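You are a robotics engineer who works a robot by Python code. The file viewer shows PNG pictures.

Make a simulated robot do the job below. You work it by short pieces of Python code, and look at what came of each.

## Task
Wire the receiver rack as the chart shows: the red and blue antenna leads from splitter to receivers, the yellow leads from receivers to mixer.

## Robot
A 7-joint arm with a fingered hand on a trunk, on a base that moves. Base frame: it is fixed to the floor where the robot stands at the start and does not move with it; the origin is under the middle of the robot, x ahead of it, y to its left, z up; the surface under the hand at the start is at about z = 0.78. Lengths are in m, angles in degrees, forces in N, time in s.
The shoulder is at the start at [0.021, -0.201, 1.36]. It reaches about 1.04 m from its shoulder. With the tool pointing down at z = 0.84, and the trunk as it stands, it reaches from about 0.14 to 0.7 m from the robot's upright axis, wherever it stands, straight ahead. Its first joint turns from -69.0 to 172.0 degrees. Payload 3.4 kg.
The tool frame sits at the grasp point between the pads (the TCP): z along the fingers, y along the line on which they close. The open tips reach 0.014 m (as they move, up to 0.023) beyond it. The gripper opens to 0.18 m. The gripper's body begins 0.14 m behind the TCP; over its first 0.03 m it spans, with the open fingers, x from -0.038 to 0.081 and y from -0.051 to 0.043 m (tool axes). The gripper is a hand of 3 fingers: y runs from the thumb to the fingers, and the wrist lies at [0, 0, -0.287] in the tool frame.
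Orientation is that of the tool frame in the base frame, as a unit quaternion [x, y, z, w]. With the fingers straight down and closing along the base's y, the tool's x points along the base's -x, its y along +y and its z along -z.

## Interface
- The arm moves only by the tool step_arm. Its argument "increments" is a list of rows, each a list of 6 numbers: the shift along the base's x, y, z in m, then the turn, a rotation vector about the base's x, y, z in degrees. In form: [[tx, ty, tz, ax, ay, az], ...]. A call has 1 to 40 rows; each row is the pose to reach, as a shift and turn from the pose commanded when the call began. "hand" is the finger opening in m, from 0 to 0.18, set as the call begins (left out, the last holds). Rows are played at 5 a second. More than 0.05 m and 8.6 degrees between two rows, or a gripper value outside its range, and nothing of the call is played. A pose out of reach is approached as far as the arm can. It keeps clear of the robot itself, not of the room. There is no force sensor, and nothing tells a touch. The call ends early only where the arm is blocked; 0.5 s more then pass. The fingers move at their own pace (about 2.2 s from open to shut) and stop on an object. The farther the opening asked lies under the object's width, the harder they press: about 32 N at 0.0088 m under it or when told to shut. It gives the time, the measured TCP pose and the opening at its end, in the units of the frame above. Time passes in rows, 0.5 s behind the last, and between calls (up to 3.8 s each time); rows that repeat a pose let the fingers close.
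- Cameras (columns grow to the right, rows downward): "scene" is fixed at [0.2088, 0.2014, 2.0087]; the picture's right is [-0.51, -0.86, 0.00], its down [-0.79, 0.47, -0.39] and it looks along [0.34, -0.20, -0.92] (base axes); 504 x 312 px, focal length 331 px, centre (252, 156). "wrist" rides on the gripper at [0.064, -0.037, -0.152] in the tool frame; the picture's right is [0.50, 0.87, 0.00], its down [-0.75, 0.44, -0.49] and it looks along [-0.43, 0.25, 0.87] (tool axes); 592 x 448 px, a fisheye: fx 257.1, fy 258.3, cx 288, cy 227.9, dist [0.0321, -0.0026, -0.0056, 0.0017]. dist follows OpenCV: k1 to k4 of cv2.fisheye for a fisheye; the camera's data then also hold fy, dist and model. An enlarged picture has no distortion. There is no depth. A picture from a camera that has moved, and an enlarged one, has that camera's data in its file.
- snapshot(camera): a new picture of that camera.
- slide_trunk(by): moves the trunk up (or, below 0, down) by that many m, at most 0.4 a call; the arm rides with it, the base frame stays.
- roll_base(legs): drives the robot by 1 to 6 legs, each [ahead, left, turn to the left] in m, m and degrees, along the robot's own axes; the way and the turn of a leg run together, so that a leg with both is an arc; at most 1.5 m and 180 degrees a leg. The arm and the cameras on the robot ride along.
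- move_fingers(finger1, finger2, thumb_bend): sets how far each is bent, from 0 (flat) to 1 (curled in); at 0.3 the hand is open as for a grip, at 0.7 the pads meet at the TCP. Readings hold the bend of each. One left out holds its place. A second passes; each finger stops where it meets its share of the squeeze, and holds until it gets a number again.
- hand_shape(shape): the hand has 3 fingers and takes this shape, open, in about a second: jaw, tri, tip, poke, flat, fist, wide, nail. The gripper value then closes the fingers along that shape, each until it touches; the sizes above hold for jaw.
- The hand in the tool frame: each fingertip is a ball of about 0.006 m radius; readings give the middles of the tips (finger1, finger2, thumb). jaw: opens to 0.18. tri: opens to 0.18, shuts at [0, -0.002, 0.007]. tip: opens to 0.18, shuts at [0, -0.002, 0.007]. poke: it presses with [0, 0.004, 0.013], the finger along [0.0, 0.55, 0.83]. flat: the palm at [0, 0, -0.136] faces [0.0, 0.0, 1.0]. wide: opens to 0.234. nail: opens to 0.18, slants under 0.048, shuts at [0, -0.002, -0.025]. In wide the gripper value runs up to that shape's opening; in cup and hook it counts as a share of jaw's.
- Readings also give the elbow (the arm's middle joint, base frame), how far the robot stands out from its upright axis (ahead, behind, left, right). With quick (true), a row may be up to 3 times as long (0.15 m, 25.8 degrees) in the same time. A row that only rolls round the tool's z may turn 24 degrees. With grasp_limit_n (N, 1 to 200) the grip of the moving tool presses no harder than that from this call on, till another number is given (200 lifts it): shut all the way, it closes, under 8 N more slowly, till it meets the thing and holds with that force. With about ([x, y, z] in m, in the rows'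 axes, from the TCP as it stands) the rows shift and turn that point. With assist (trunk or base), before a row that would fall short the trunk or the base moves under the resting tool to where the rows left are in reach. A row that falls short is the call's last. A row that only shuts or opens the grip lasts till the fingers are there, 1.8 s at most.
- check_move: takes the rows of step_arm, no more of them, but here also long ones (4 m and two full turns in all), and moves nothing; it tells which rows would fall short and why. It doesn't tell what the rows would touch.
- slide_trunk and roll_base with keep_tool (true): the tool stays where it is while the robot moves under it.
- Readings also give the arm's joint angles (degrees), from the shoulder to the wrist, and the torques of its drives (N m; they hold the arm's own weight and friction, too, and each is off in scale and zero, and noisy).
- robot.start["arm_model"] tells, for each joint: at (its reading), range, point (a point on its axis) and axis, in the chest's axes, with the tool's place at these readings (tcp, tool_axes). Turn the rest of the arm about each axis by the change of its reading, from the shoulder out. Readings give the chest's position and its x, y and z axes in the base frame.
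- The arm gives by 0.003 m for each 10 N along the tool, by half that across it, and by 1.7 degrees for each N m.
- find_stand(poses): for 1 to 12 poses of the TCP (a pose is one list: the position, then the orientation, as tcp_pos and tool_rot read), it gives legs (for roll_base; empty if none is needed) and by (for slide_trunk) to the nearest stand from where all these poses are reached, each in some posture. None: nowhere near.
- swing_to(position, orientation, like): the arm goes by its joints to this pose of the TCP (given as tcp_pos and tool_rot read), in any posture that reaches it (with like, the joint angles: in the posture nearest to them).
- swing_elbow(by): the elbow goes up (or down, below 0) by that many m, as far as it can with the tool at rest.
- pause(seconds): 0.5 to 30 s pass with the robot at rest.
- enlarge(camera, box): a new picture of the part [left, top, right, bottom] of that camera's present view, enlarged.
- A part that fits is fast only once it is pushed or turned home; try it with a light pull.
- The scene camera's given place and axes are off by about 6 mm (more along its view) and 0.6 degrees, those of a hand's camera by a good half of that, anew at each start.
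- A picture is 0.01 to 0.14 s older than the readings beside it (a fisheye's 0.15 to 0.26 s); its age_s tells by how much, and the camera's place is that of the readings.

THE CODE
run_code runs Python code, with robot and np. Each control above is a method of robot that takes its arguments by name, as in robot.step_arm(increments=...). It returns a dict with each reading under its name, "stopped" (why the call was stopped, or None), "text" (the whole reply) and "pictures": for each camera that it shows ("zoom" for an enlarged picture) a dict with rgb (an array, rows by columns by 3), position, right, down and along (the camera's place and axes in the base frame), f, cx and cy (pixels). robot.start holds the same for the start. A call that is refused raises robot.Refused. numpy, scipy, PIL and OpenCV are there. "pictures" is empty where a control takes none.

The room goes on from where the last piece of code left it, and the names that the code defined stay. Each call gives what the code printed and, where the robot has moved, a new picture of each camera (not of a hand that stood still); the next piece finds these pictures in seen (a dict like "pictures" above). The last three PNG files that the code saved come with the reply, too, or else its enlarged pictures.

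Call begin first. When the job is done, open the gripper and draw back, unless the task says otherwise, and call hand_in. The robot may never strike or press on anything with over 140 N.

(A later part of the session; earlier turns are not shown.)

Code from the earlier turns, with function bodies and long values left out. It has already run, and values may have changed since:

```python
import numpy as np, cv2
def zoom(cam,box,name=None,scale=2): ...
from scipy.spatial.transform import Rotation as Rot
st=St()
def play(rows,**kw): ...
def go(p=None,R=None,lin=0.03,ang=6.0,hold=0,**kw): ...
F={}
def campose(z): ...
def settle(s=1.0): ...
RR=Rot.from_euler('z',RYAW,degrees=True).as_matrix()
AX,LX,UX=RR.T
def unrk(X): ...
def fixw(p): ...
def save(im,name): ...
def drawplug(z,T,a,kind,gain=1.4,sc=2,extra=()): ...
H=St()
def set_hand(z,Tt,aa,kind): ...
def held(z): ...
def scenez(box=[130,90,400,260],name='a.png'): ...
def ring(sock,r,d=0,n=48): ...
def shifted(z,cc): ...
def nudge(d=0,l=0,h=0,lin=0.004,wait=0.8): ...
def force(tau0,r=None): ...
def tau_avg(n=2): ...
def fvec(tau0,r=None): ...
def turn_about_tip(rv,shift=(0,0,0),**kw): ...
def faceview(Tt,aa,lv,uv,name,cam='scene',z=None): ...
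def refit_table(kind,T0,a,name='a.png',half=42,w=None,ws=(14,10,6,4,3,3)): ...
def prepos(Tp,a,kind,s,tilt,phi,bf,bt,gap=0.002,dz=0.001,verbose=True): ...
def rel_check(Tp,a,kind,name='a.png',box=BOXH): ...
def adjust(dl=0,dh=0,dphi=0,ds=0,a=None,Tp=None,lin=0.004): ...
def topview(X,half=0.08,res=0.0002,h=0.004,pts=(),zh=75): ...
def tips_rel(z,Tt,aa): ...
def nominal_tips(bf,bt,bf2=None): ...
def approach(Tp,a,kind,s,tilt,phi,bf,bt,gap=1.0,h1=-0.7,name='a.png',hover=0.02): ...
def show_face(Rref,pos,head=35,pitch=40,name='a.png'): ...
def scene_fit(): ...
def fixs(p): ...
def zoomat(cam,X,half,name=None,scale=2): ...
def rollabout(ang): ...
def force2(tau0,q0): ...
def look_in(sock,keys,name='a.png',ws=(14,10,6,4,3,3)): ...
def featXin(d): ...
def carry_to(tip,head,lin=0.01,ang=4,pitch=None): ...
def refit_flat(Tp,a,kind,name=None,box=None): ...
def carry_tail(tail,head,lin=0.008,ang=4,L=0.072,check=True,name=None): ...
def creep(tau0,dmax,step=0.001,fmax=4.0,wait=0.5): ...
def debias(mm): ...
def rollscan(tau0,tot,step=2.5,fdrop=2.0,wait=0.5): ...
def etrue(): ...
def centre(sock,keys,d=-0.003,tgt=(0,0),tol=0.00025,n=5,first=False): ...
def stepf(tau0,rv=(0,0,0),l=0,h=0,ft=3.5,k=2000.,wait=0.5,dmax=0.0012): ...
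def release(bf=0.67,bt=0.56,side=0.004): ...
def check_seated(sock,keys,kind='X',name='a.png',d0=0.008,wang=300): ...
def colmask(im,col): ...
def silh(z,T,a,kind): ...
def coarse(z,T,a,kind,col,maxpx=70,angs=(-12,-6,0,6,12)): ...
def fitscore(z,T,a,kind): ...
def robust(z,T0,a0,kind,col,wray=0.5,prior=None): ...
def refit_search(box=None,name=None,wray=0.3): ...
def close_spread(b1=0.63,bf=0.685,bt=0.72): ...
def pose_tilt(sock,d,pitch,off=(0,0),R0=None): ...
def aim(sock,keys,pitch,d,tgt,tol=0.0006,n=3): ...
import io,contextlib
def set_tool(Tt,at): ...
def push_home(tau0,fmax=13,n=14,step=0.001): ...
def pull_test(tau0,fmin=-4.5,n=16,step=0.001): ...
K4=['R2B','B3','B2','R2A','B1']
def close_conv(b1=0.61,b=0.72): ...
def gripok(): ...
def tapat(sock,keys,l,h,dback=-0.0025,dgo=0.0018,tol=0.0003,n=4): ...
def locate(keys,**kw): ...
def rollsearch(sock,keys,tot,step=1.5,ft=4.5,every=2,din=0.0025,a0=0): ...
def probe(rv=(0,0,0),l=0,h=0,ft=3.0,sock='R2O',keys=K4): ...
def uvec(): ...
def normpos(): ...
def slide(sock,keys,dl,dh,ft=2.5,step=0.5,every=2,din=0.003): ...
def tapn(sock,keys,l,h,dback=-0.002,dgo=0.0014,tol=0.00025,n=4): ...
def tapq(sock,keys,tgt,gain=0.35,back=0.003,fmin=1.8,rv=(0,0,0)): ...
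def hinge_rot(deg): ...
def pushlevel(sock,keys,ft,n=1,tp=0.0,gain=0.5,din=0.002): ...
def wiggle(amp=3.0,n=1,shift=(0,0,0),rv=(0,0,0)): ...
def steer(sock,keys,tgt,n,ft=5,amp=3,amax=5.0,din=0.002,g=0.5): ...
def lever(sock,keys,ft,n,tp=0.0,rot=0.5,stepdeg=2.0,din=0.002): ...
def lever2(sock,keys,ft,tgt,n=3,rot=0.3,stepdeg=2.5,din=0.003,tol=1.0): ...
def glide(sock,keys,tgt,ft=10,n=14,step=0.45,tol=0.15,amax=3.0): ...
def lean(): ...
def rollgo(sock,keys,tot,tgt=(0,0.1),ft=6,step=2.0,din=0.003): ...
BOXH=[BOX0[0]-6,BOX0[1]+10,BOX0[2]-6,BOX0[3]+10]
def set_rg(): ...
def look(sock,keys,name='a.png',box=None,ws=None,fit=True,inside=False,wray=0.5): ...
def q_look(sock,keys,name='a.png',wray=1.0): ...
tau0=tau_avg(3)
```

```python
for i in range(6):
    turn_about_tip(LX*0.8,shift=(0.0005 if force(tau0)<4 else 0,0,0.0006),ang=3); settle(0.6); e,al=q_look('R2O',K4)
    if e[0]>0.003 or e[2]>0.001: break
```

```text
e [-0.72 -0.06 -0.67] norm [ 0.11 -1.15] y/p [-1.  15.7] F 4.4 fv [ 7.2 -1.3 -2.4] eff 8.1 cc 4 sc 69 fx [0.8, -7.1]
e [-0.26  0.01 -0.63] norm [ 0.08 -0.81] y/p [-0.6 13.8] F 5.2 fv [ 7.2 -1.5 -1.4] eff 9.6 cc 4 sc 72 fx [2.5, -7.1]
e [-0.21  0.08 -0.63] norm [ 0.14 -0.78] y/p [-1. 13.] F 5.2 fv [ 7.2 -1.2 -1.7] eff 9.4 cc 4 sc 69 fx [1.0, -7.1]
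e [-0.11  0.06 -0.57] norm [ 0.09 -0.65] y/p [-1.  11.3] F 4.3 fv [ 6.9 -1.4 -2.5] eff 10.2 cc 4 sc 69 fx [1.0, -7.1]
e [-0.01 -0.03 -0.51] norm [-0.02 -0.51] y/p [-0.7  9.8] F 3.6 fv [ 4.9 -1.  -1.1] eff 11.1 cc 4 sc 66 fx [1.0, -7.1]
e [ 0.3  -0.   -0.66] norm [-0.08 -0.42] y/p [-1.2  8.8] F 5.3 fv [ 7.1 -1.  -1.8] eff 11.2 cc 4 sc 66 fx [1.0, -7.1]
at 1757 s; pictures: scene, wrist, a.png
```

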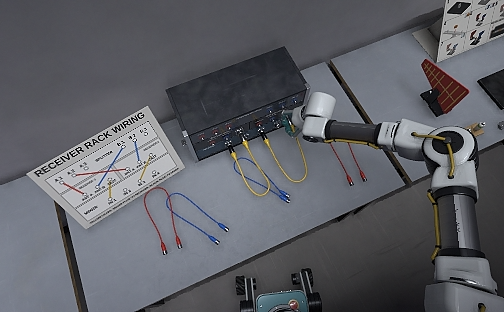

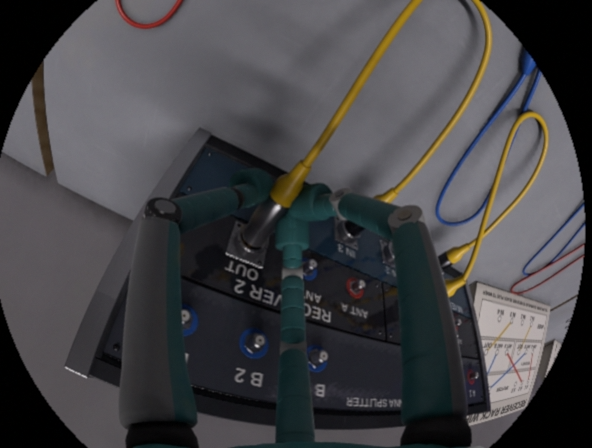

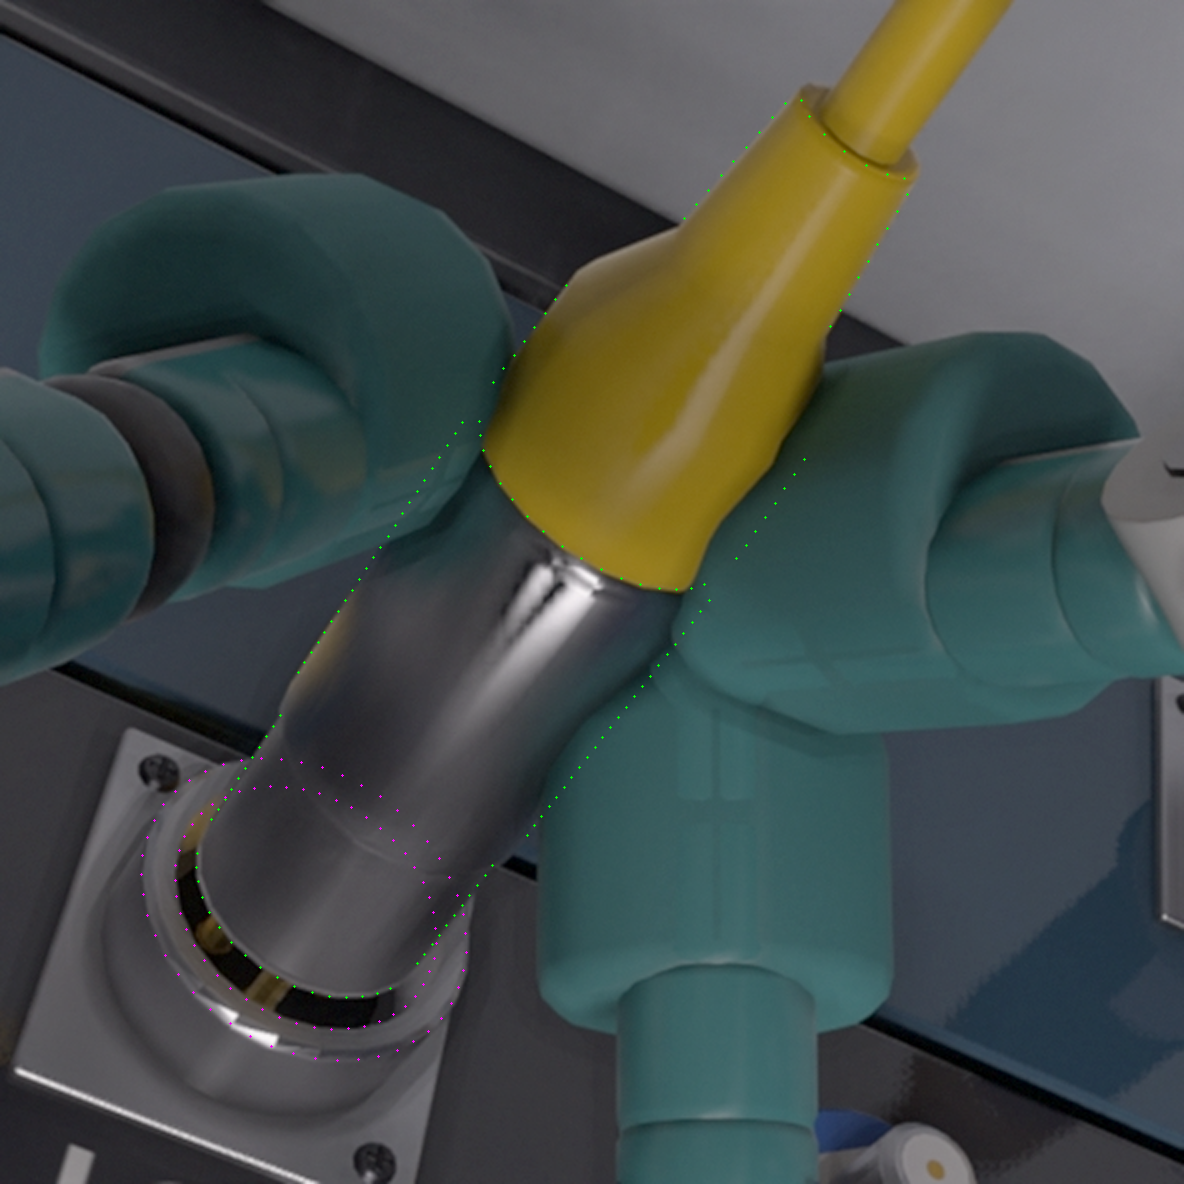

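```python
for i in range(7):
    al=np.degrees(H.al[1:])
    turn_about_tip(LX*0.4-UX*np.clip(al[0],-0.5,0.5),shift=(0.0004 if force(tau0)<5 else 0,0,0.0008 if al[1]>1 else 0),ang=3); settle(0.6); e,al=q_look('R2O',K4)
    if e[0]>0.004 or e[2]>0.001: break
```

```text
e [ 0.13 -0.19 -0.39] norm [-0.23 -0.29] y/p [-0.3  6.8] F 4.4 fv [ 5.  -0.7 -0.3] eff 12.9 cc 4 sc 65 fx [1.0, -7.1]
e [ 0.21 -0.23 -0.48] norm [-0.29 -0.31] y/p [0.6 5.9] F 5.1 fv [ 6.8 -1.1 -1.7] eff 13.6 cc 4 sc 61 fx [1.0, -7.1]
e [ 0.16 -0.3  -0.5 ] norm [-0.34 -0.37] y/p [0.5 4.7] F 4.9 fv [ 6.3 -1.3 -1.3] eff 14.0 cc 4 sc 63 fx [1.0, -7.1]
e [ 0.86 -0.34 -0.6 ] norm [-0.57  0.13] y/p [0.2 2.6] F 5.3 fv [ 6.6 -1.3 -1.2] eff 15.8 cc 4 sc 65 fx [1.0, -7.1]
e [ 0.93 -0.23 -0.52] norm [-0.47  0.28] y/p [-0.6  1.2] F 4.7 fv [ 5.5 -0.7 -0.9] eff 16.9 cc 4 sc 63 fx [1.0, -7.1]
e [ 0.97 -0.37 -0.32] norm [-0.64  0.54] y/p [-0.   0.3] F 5.4 fv [ 6.1 -0.6 -0.9] eff 17.1 cc 4 sc 63 fx [1.0, -7.1]
e [ 0.74 -0.49 -0.19] norm [-0.69  0.46] y/p [-0.1  0.3] F 6.0 fv [ 6.6 -0.8 -0.6] eff 16.8 cc 4 sc 63 fx [1.0, -7.1]
at 1766 s; pictures: scene, wrist, a.png
```

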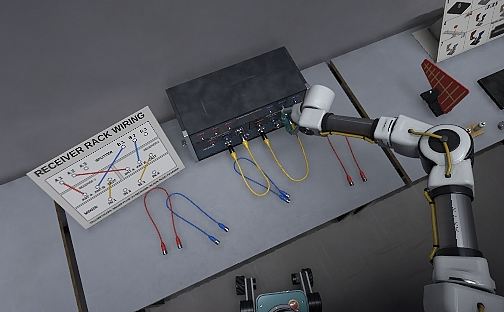

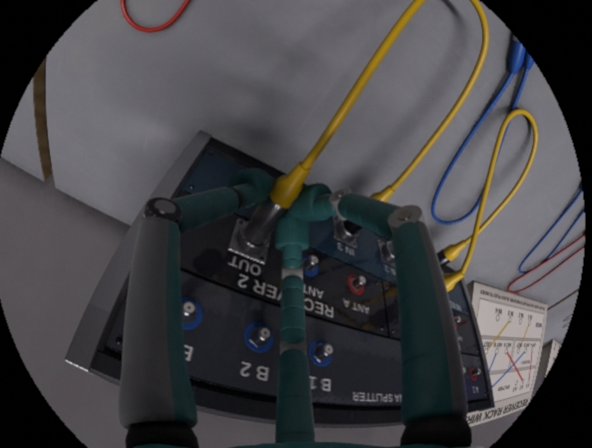

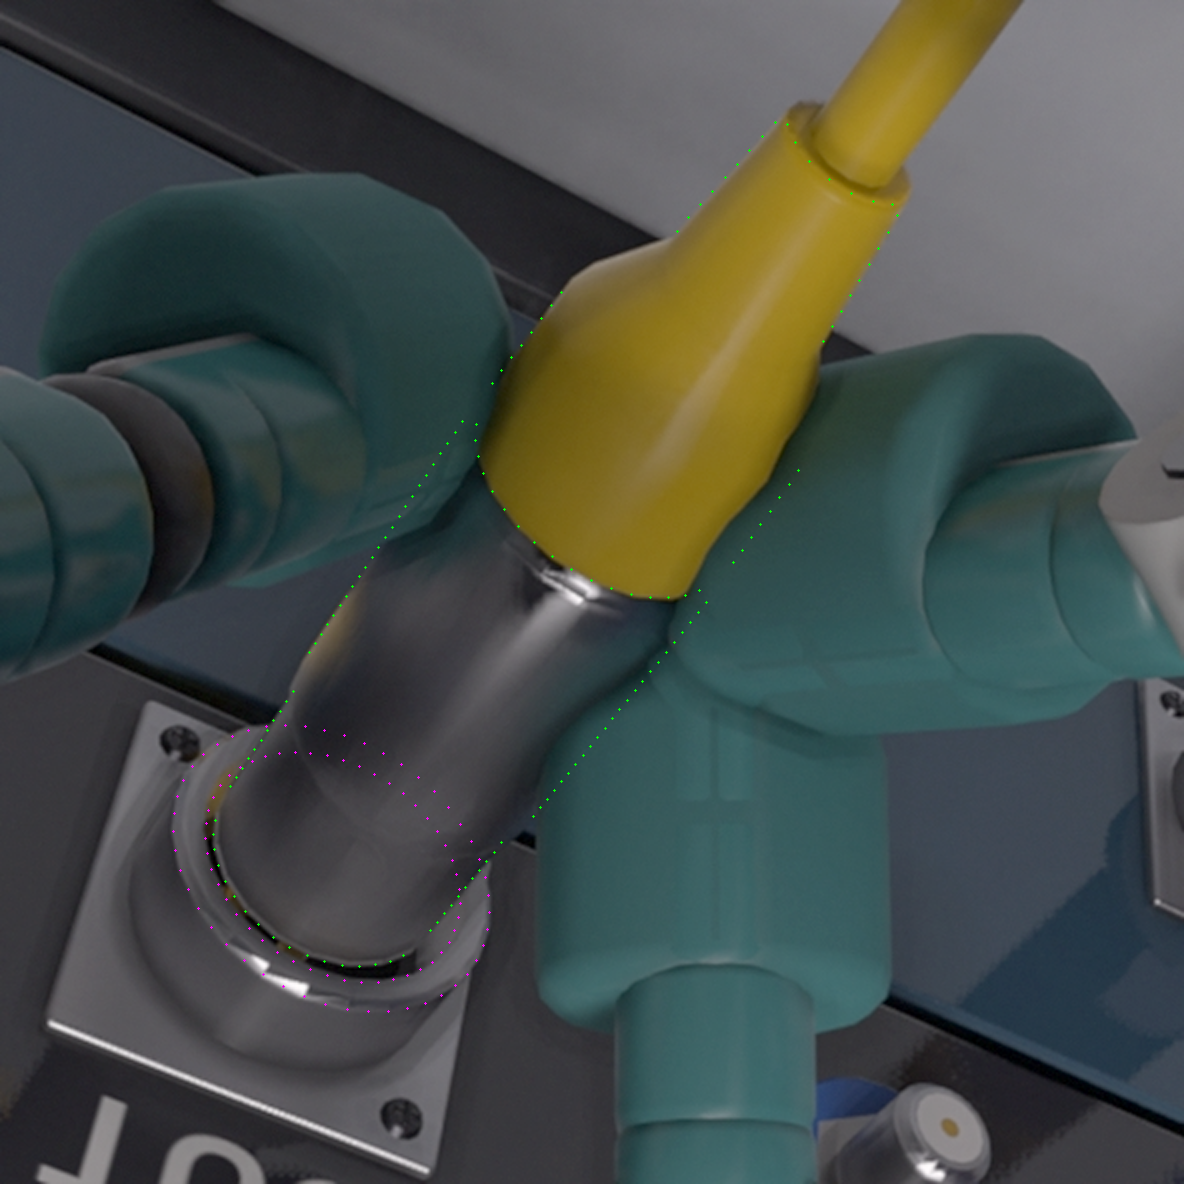

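```python
go(st.p-AX*0.008,hold=1); settle(0.6)
aim('R2O',K4,12,-0.003,(-0.0001,0.002),tol=0.0004); tau0=tau_avg(3)
for i in range(8):
    e=etrue(); nudge(d=0.0008,l=(-0.0001-e[1])*0.5,h=(0.002-e[2])*0.5,wait=0.6); q_look('R2O',K4)
    if force(tau0)>1.3: break
def dither(d=0,l=0,h=0,amp=0.0012,rv=(0,0,0),vec=None,n=1):
    vec=LX if vec is None else vec
    tip=st.p+st.R.apply(H.Tt); R=Rot.from_rotvec(np.radians(1)*np.array(rv))*st.R; p=tip+RR@np.array([d,l,h])-R.apply(H.Tt)
    play([(p+vec*amp*k,R) for k in [1,1,-1,-1]*n+[0.4,0]]); settle(0.5)
```

```text
true (d,l,h) [-3.63 -0.61  5.07] yaw -0.5 pitch 5.1 | shift [ 0.24 -0.64  3.59] turn 4.6 score 65
  true (d,l,h) [-4.75 -1.45  5.95] yaw -0.1 pitch 12.1 | shift [-0.02 -0.12 -0.  ] turn 0.2 score 72
  true (d,l,h) [-2.8   0.04  1.57] yaw -0.0 pitch 12.1 | shift [ 0.05 -0.01 -0.02] turn 0.0 score 65
  true (d,l,h) [-2.74  0.59  1.49] yaw -0.0 pitch 12.0 | shift [ 0.06  0.   -0.05] turn 0.1 score 64
  true (d,l,h) [-2.94  0.31  1.03] yaw -0.1 pitch 12.1 | shift [-0.03 -0.01  0.07] turn 0.1 score 64
e [-1.63  0.31  1.94] norm [0.72 0.85] y/p [-0.  12.1] F 0.0 fv [ 0.1  0.  -0.2] eff 12.2 cc 4 sc 67 fx [1.0, -7.1]
e [-0.86 -0.29  2.65] norm [-0.08  2.08] y/p [-0.2 12.1] F 0.1 fv [-0.   0.2 -0. ] eff 12.2 cc 4 sc 74 fx [1.0, -7.1]
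e [0.3  0.84 1.9 ] norm [0.77 2.1 ] y/p [-0.1 12.2] F 0.1 fv [-0.1  0.2  0.1] eff 12.2 cc 4 sc 67 fx [1.0, -7.1]
e [ 0.12 -0.23  2.62] norm [-0.26  2.7 ] y/p [-0.1 12.1] F 0.1 fv [ 0.3  0.2 -0.4] eff 12.2 cc 4 sc 72 fx [1.0, -7.1]
e [ 0.4  -0.42  2.46] norm [-0.52  2.73] y/p [-0.3 12.6] F 0.2 fv [-0.4  0.2  0.6] eff 11.7 cc 4 sc 75 fx [1.0, -7.1]
e [ 0.54 -0.2   2.29] norm [-0.33  2.65] y/p [-0.3 13.8] F 2.2 fv [ 3.1 -0.6 -0.6] eff 10.6 cc 4 sc 74 fx [1.0, -7.1]
at 1784 s; pictures: scene, wrist, a.png
```

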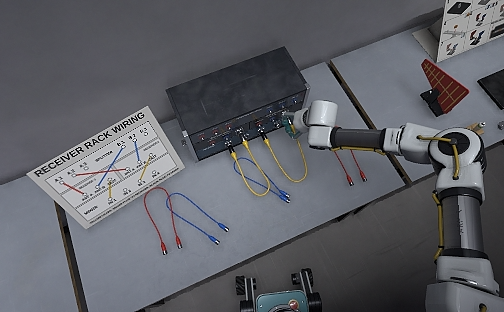

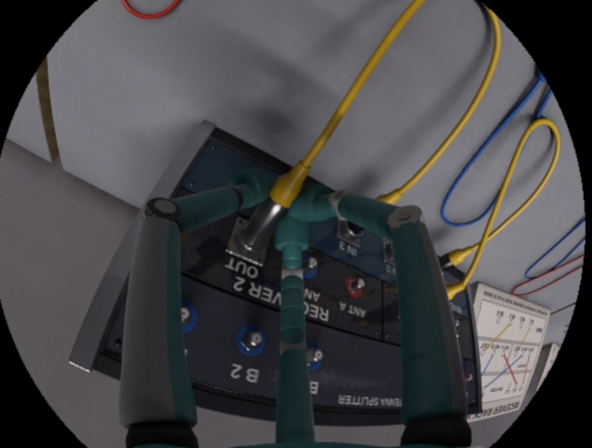

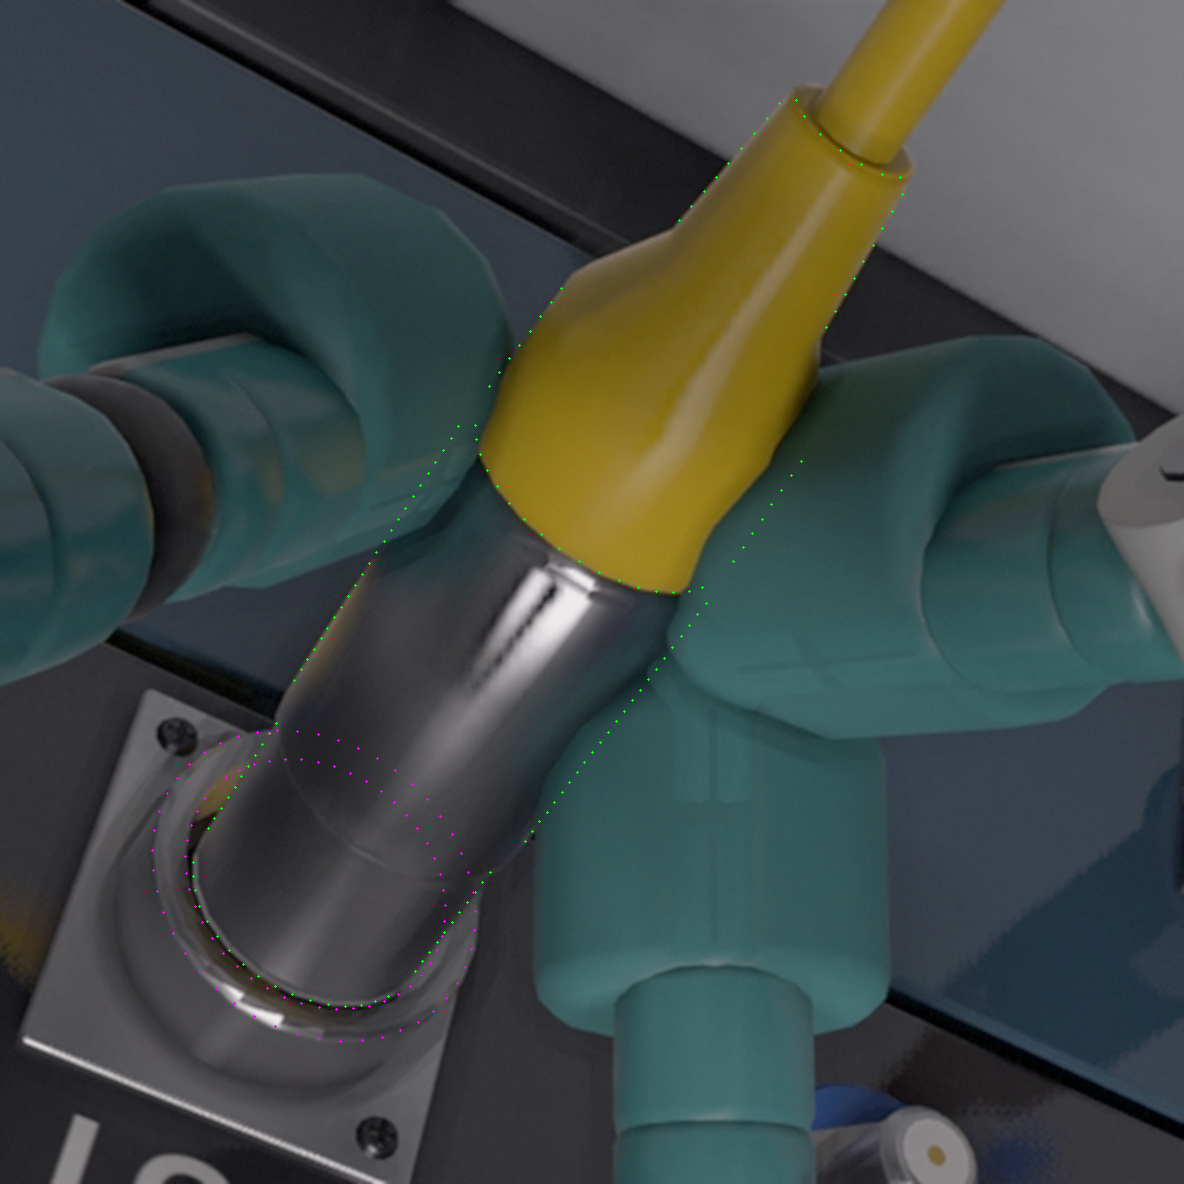

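```python
H.bias-=1.0
for i in range(9):
    f=force(tau0); e=etrue()
    dd=-0.0006 if f>1.5 else (0.0004 if (f<0.5 and e[0]<-0.0002) else 0)
    dither(d=dd,l=float(np.clip(-e[1]*0.5,-0.0003,0.0003)),h=-0.0007); e,al=q_look('R2O',K4)
    if al[1]>18 or e[0]>0.002: break
```

```text
e [-0.14 -0.2   2.69] norm [-0.16  2.59] y/p [-0.5 13.7] F 1.8 fv [ 1.7 -0.4  0.4] eff 10.7 cc 4 sc 74 fx [1.0, -7.1]
e [-0.36 -0.39  1.03] norm [-0.3   0.79] y/p [-0.2 12.6] F -0.5 fv [-0.1 -0.1 -0.5] eff 11.7 cc 4 sc 72 fx [1.0, -7.1]
e [0.21 0.1  1.19] norm [0.04 1.33] y/p [-0.1 12.9] F 1.3 fv [ 2.2  0.1 -1.2] eff 11.5 cc 4 sc 73 fx [1.0, -7.1]
e [ 0.15 -0.18  1.2 ] norm [-0.22  1.3 ] y/p [-0.8 13.4] F 2.8 fv [ 4.4 -0.5 -1.5] eff 10.9 cc 4 sc 75 fx [1.0, -7.1]
e [-0.72 -0.32  0.35] norm [-0.14 -0.13] y/p [-0.5 12.9] F -0.4 fv [-0.9  0.2  0.5] eff 11.5 cc 4 sc 71 fx [1.0, -7.1]
e [-0.44 -0.06 -0.02] norm [ 0.05 -0.31] y/p [-0.  13.9] F -0.4 fv [-0.2 -0.3 -0.1] eff 10.5 cc 4 sc 70 fx [1.0, -7.1]
e [ 0.37 -0.07  0.19] norm [-0.16  0.44] y/p [-0.  15.3] F 0.7 fv [ 1.1 -0.5 -0.2] eff 8.9 cc 4 sc 71 fx [1.0, -7.1]
e [0.05 0.12 0.08] norm [0.11 0.12] y/p [-0.9 16.2] F -0.5 fv [ 0.6 -0.  -1.3] eff 8.1 cc 4 sc 70 fx [1.0, -7.1]
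e [-0.46 -0.27  0.32] norm [-0.15  0.02] y/p [-0.4 17.3] F -1.3 fv [-0.8  0.  -0.6] eff 7.0 cc 4 sc 70 fx [1.0, -7.1]
at 1801 s; pictures: scene, wrist, a.png
```

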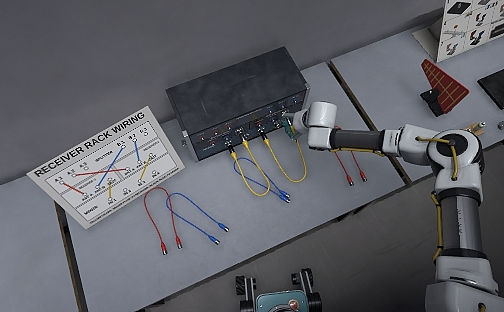

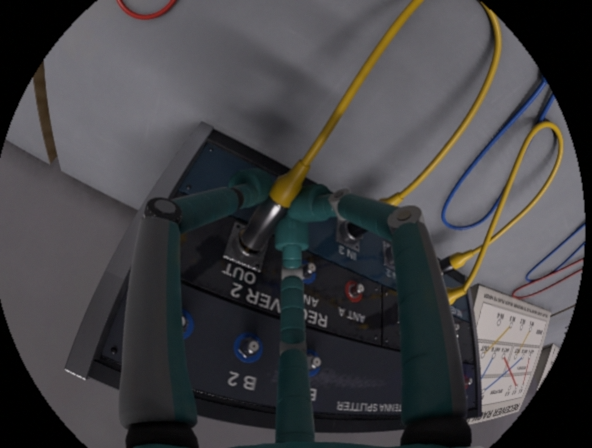

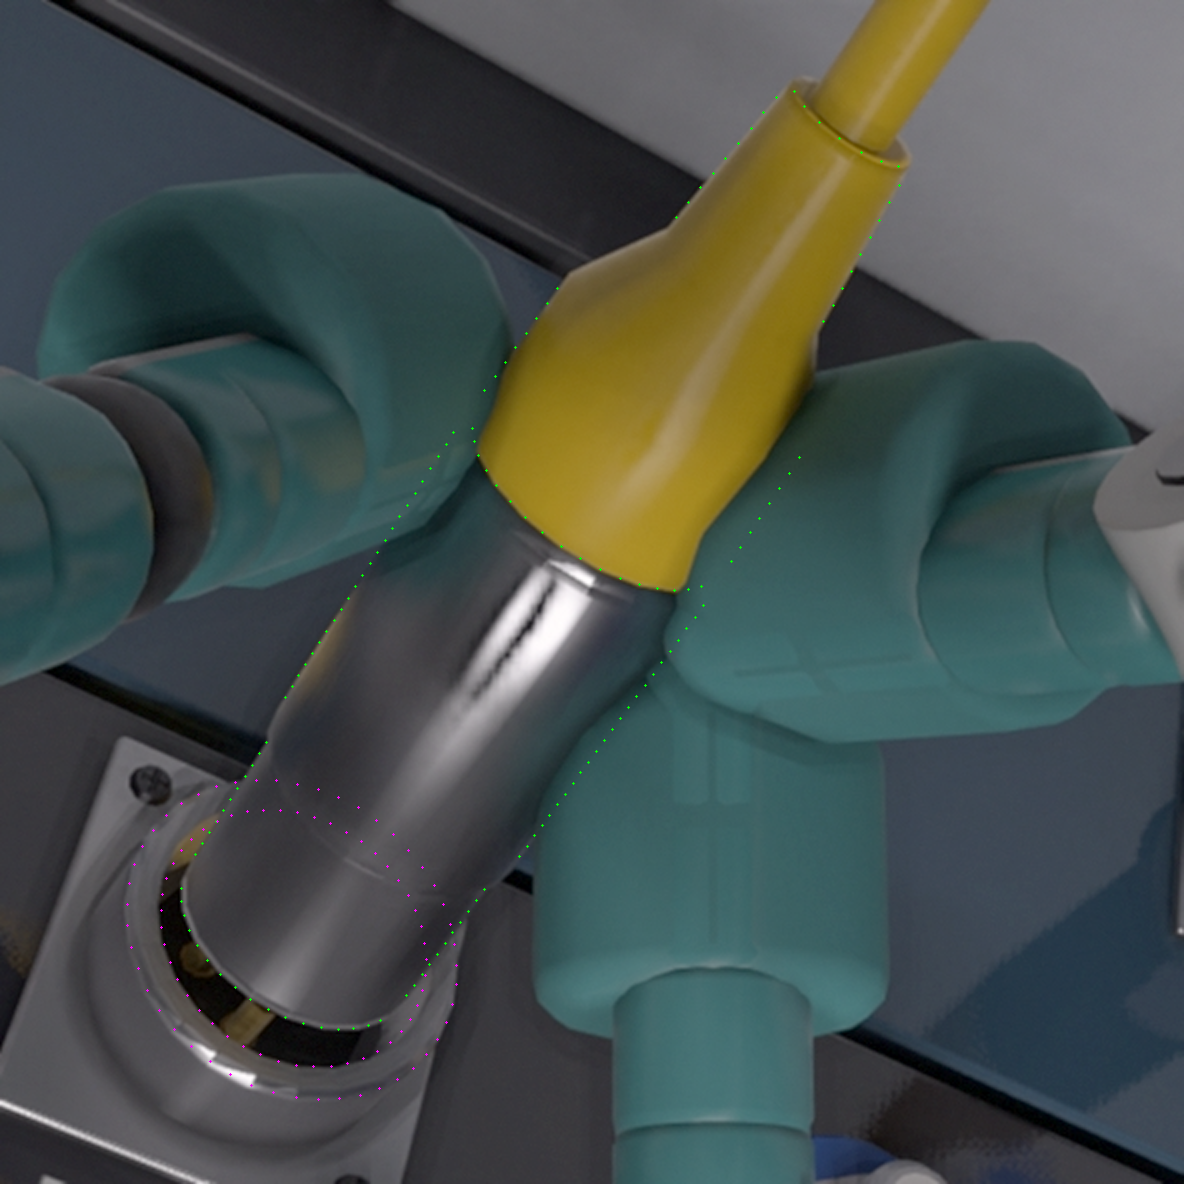

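```python
for i in range(8):
    f=force(tau0); e=etrue(); al=np.degrees(H.al[1:])
    dd=-0.0003 if f>3.5 else (0.0006 if f<2 else 0)
    dither(d=dd,l=float(np.clip(np.radians(al[0])*0.02,-0.0003,0.0003)),h=0,rv=LX*1.4,amp=0.001); e,al=q_look('R2O',K4)
    if e[0]>0.003 or al[1]<6: break
```

```text
e [ 0.1  -0.05  0.14] norm [-0.08  0.21] y/p [-0.7 15.3] F -0.7 fv [-0.7 -0.2  0.2] eff 7.4 cc 4 sc 68 fx [1.0, -7.1]
e [ 1.08 -0.02  0.4 ] norm [-0.31  1.17] y/p [-0.  14.6] F 0.4 fv [ 1.7 -0.8 -1.2] eff 7.0 cc 4 sc 70 fx [1.0, -7.1]
e [1.61 0.02 0.33] norm [-0.41  1.56] y/p [-0.4 12.8] F 0.2 fv [ 1.6 -0.6 -1.6] eff 7.1 cc 4 sc 64 fx [1.0, -7.1]
e [1.92 0.31 0.09] norm [-0.23  1.63] y/p [ 0.3 12.1] F 2.0 fv [ 2.8 -1.3 -0.3] eff 6.7 cc 4 sc 65 fx [1.0, -7.1]
e [1.54 0.14 0.08] norm [-0.3   1.38] y/p [ 0.1 11.3] F 2.4 fv [ 2.7 -0.9  0.2] eff 6.0 cc 4 sc 65 fx [1.0, -6.8]
e [ 1.51  0.15 -0.02] norm [-0.29  1.32] y/p [0.1 9.6] F 3.4 fv [ 3.2 -1.1  0.8] eff 6.3 cc 4 sc 65 fx [1.0, -7.1]
e [2.33 0.08 0.11] norm [-0.6   2.28] y/p [0.4 6.9] F -0.5 fv [-0.4 -0.8  0.2] eff 7.7 cc 4 sc 61 fx [1.0, -7.5]
e [ 2.85  0.34 -0.56] norm [-0.52  2.22] y/p [0.3 5.2] F 0.3 fv [ 0.6 -0.8 -0.3] eff 8.1 cc 4 sc 50 fx [1.0, -7.5]
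at 1817 s; pictures: scene, wrist, a.png
```

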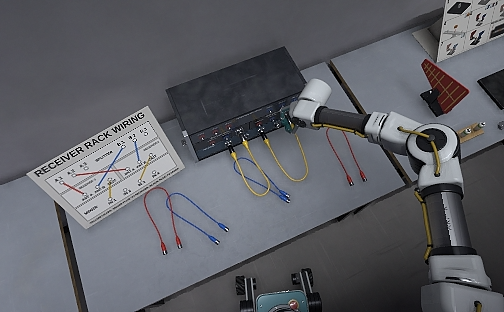

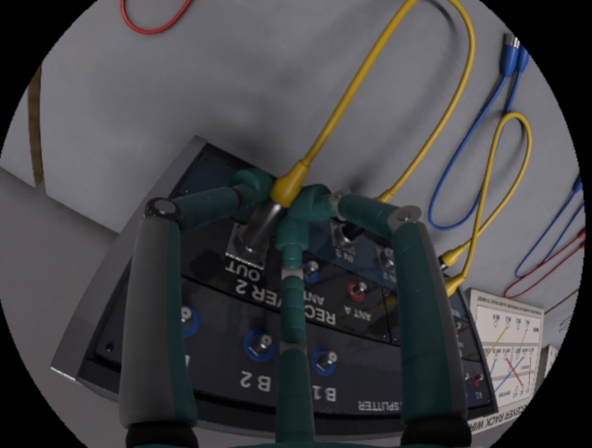

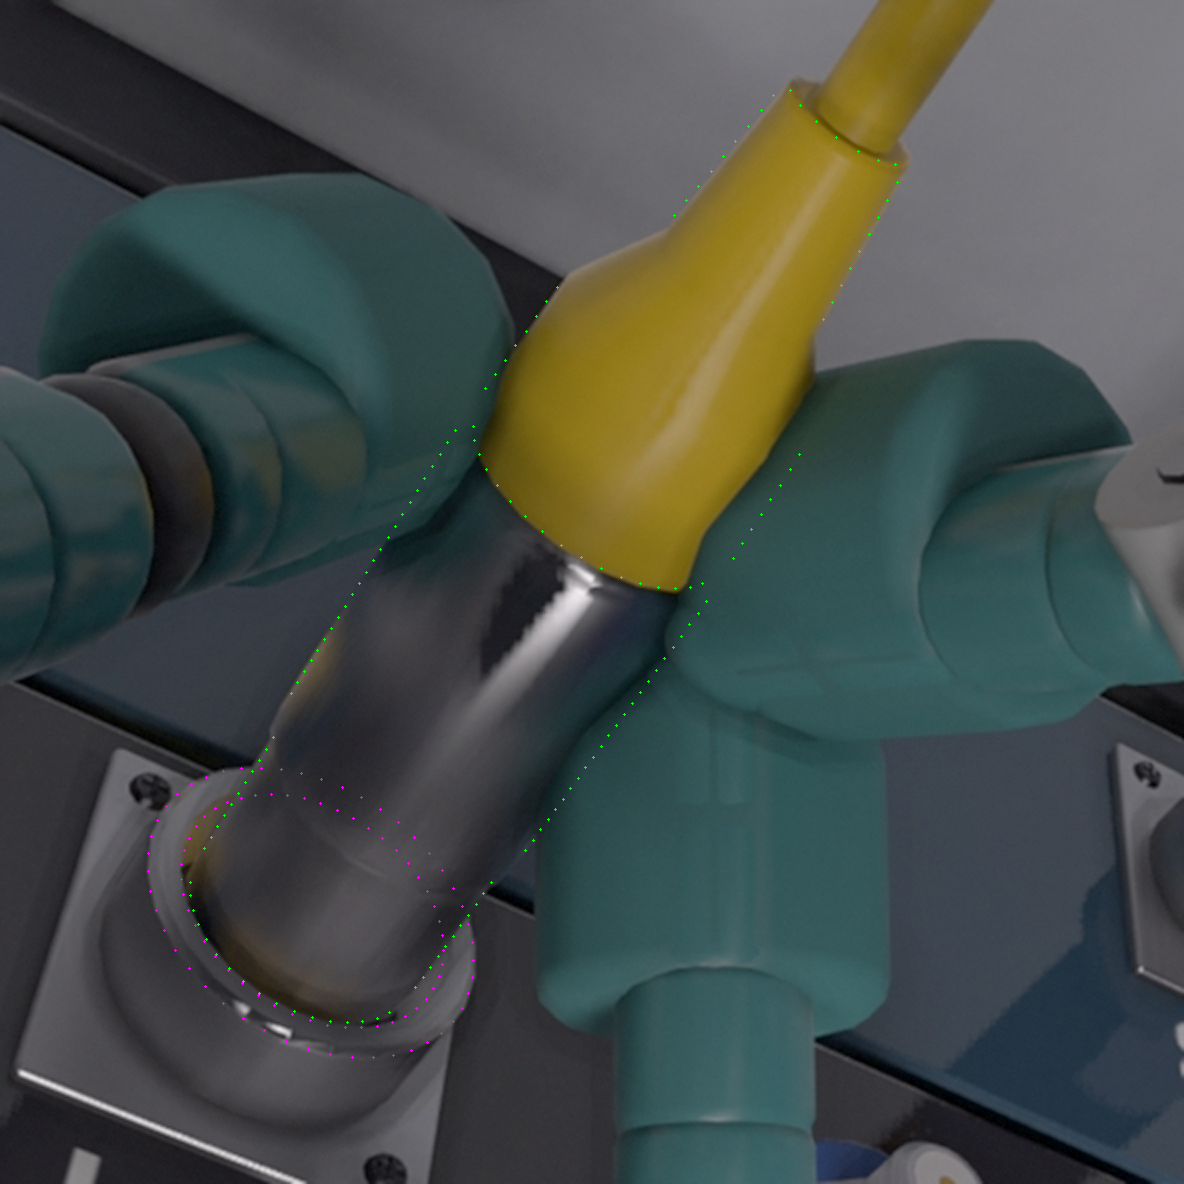

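```python
nudge(d=0.0006,h=0.0018,wait=0.5); nudge(d=0.0006,h=0.0012,wait=0.5); hinge_rot(2.5); nudge(d=0.0006,h=0.0003,wait=0.5); hinge_rot(2.5)
look('R2O',K4,None,inside=True); print(force(tau0),fvec(tau0))
n=push_home(tau0,fmax=12,n=13); look('R2O',K4,'a.png',inside=True); print(n,st.r['fingertips'])
```

```text
true (d,l,h) [ 4.56 -0.31  1.24] yaw -1.2 pitch 3.0 | shift [ 1.37 -0.8  -4.73] turn 7.2 score 43
1.2378635095577397 [ 1.29   -0.0246 -0.1254]
  push [(0.4, 0.3), (1.1, 1.0), (1.3, 1.5), (1.3, 1.9), (2.9, 3.4), (4.9, 5.6), (6.6, 7.8), (8.1, 11.6), (8.5, 11.3), (11.0, 13.8), (11.7, 14.2), (12.1, 15.5)]
  true (d,l,h) [ 9.54 -0.36  0.79] yaw -0.8 pitch 2.4 | shift [-1.38  0.93 -1.  ] turn 0.6 score 46
0.012 [[0.0009, 0.0023, 0.0043], [-0.007, 0.0041, 0.0062], [-0.0001, -0.0213, 0.0113]]
at 1835 s; pictures: scene, wrist, a.png
```

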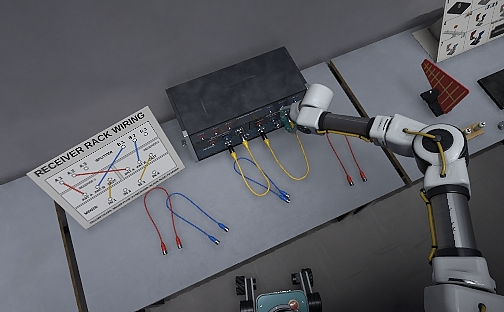

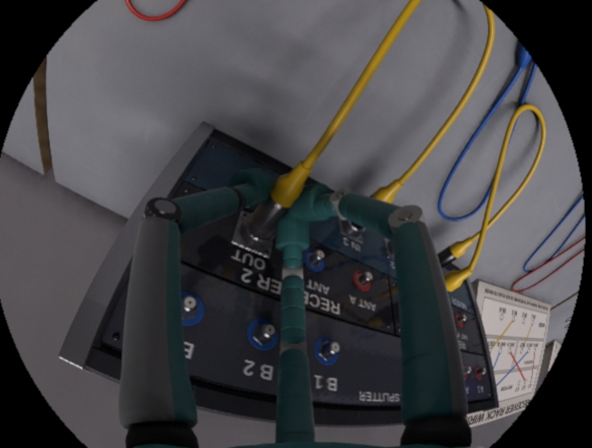

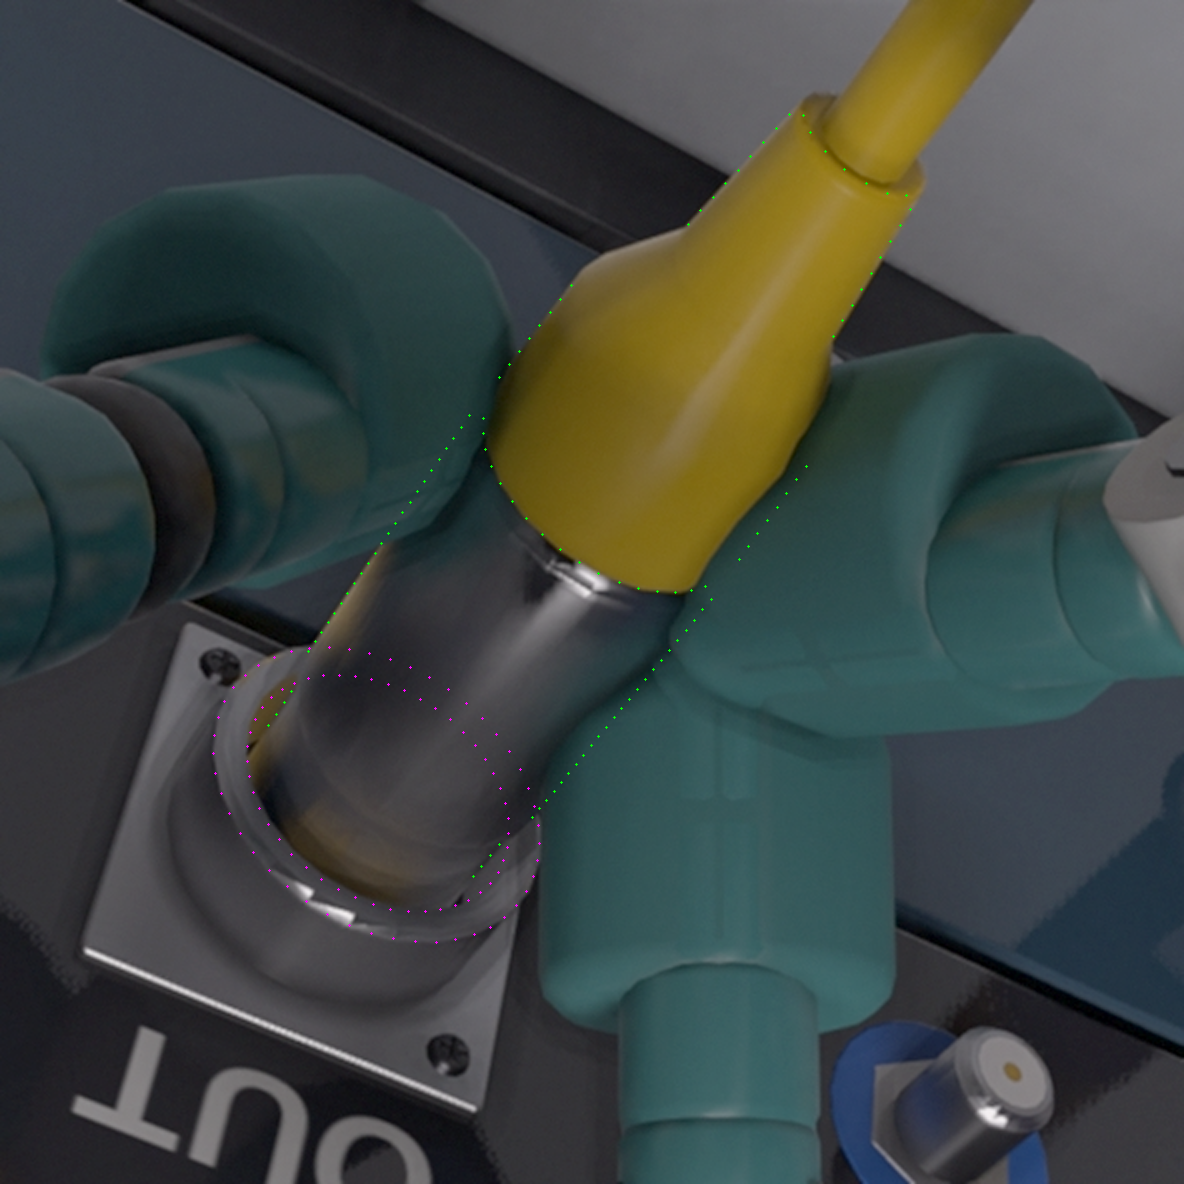

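```python
nudge(d=0.001,wait=0.6); nudge(d=0.001,wait=0.6); print(force(tau0),fvec(tau0))
n=pull_test(tau0,fmin=-4.5,n=16); look('R2O',K4,'a.png',inside=True); print(n)
```

```text
13.016307948963806 [15.7629 -1.4845 -3.604 ]
  pull [11.6, 9.8, 9.5, 7.1, 6.1, 3.9, 2.0, 2.0, -0.2, -2.2, -3.7, -4.8]
t 1848.7 pos [ 0.6565 -0.2173  0.8978] dp [ 0.8901 -0.6885  1.3209] drot [ 0.13 -0.42  0.08] gap 0.0103 stop None 
  q [86.9, 20.7, -122.1, 75.7, 84.2, -39.9, -47.7] tau [23.89, 0.85, 5.45, -1.48, -0.32, -0.99, 0.11]
  true (d,l,h) [ 9.8  -0.75  2.26] yaw -1.1 pitch 3.9 | shift [ 0.72 -0.78  1.21] turn 1.2 score 45
0.012
at 1849 s; pictures: scene, wrist, a.png
```

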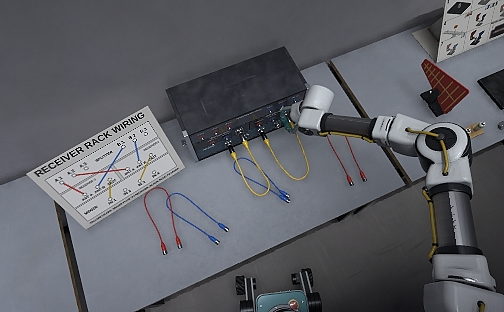

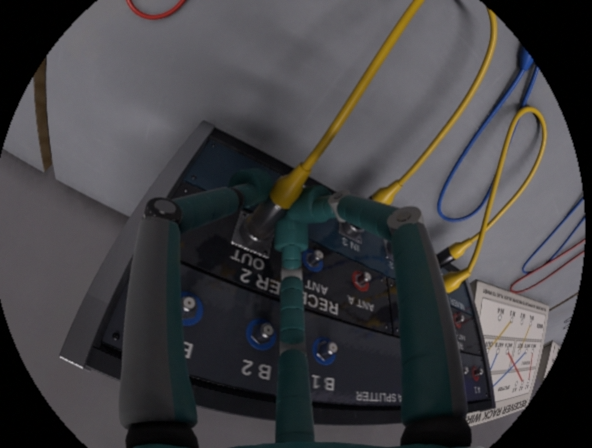

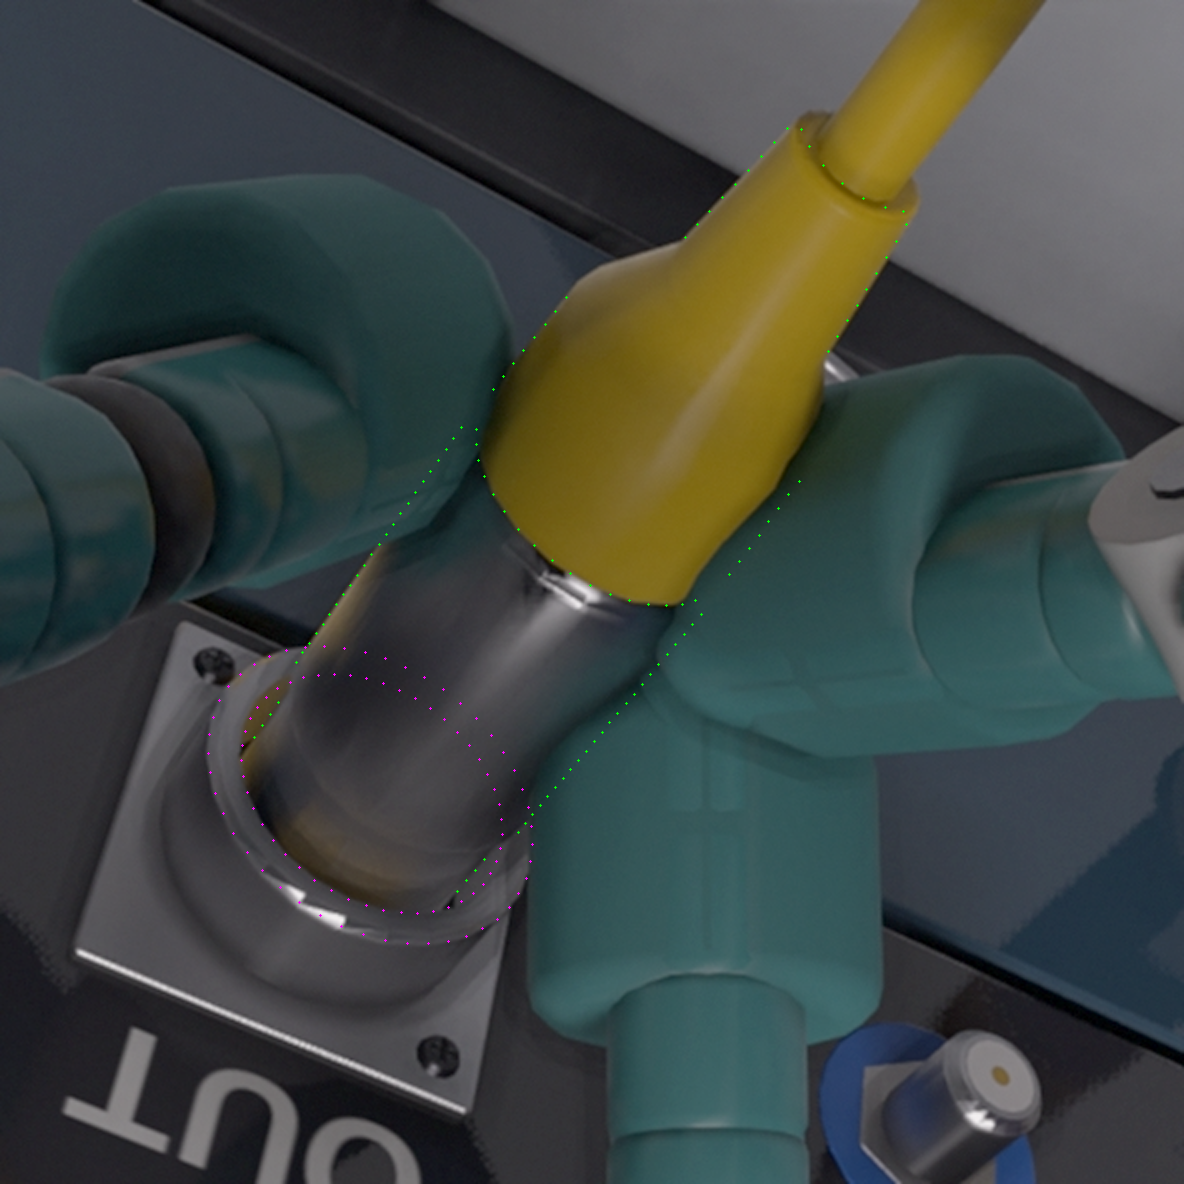

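```python
nudge(d=0.006,wait=0.6); print(force(tau0)); nudge(d=-0.0025,wait=0.6); print(force(tau0))
H.rg=None
release(bf=0.685,bt=0.56); check_seated('R2O',K4); scenez([190,100,420,240],'c.png')
```

```text
3.0763857061359503
2.576003066030755
bend [0.68, 0.69, 0.56] gap 0.0316 tips [[8.6, 6.1, 7.2], [-7.2, 3.9, 7.4], [0.6, -39.7, 8.6]]
t 1857.2 pos [ 0.6029 -0.2129  0.9558] dp [ 0.1351 -1.9121  2.1518] drot [ 0.06 -0.3  -0.16] gap 0.0298 stop None 
  q [93.8, 29.6, -123.1, 93.6, 77.1, -43.3, -37.7] tau [21.92, -0.6, 6.94, -1.48, -0.9, 0.15, 0.09]
  seated fit (d,l,h) [ 8.05 -0.27  0.  ] yaw/pitch [-0.1 -0. ]
at 1857 s; pictures: scene, wrist, a.png, c.png
```

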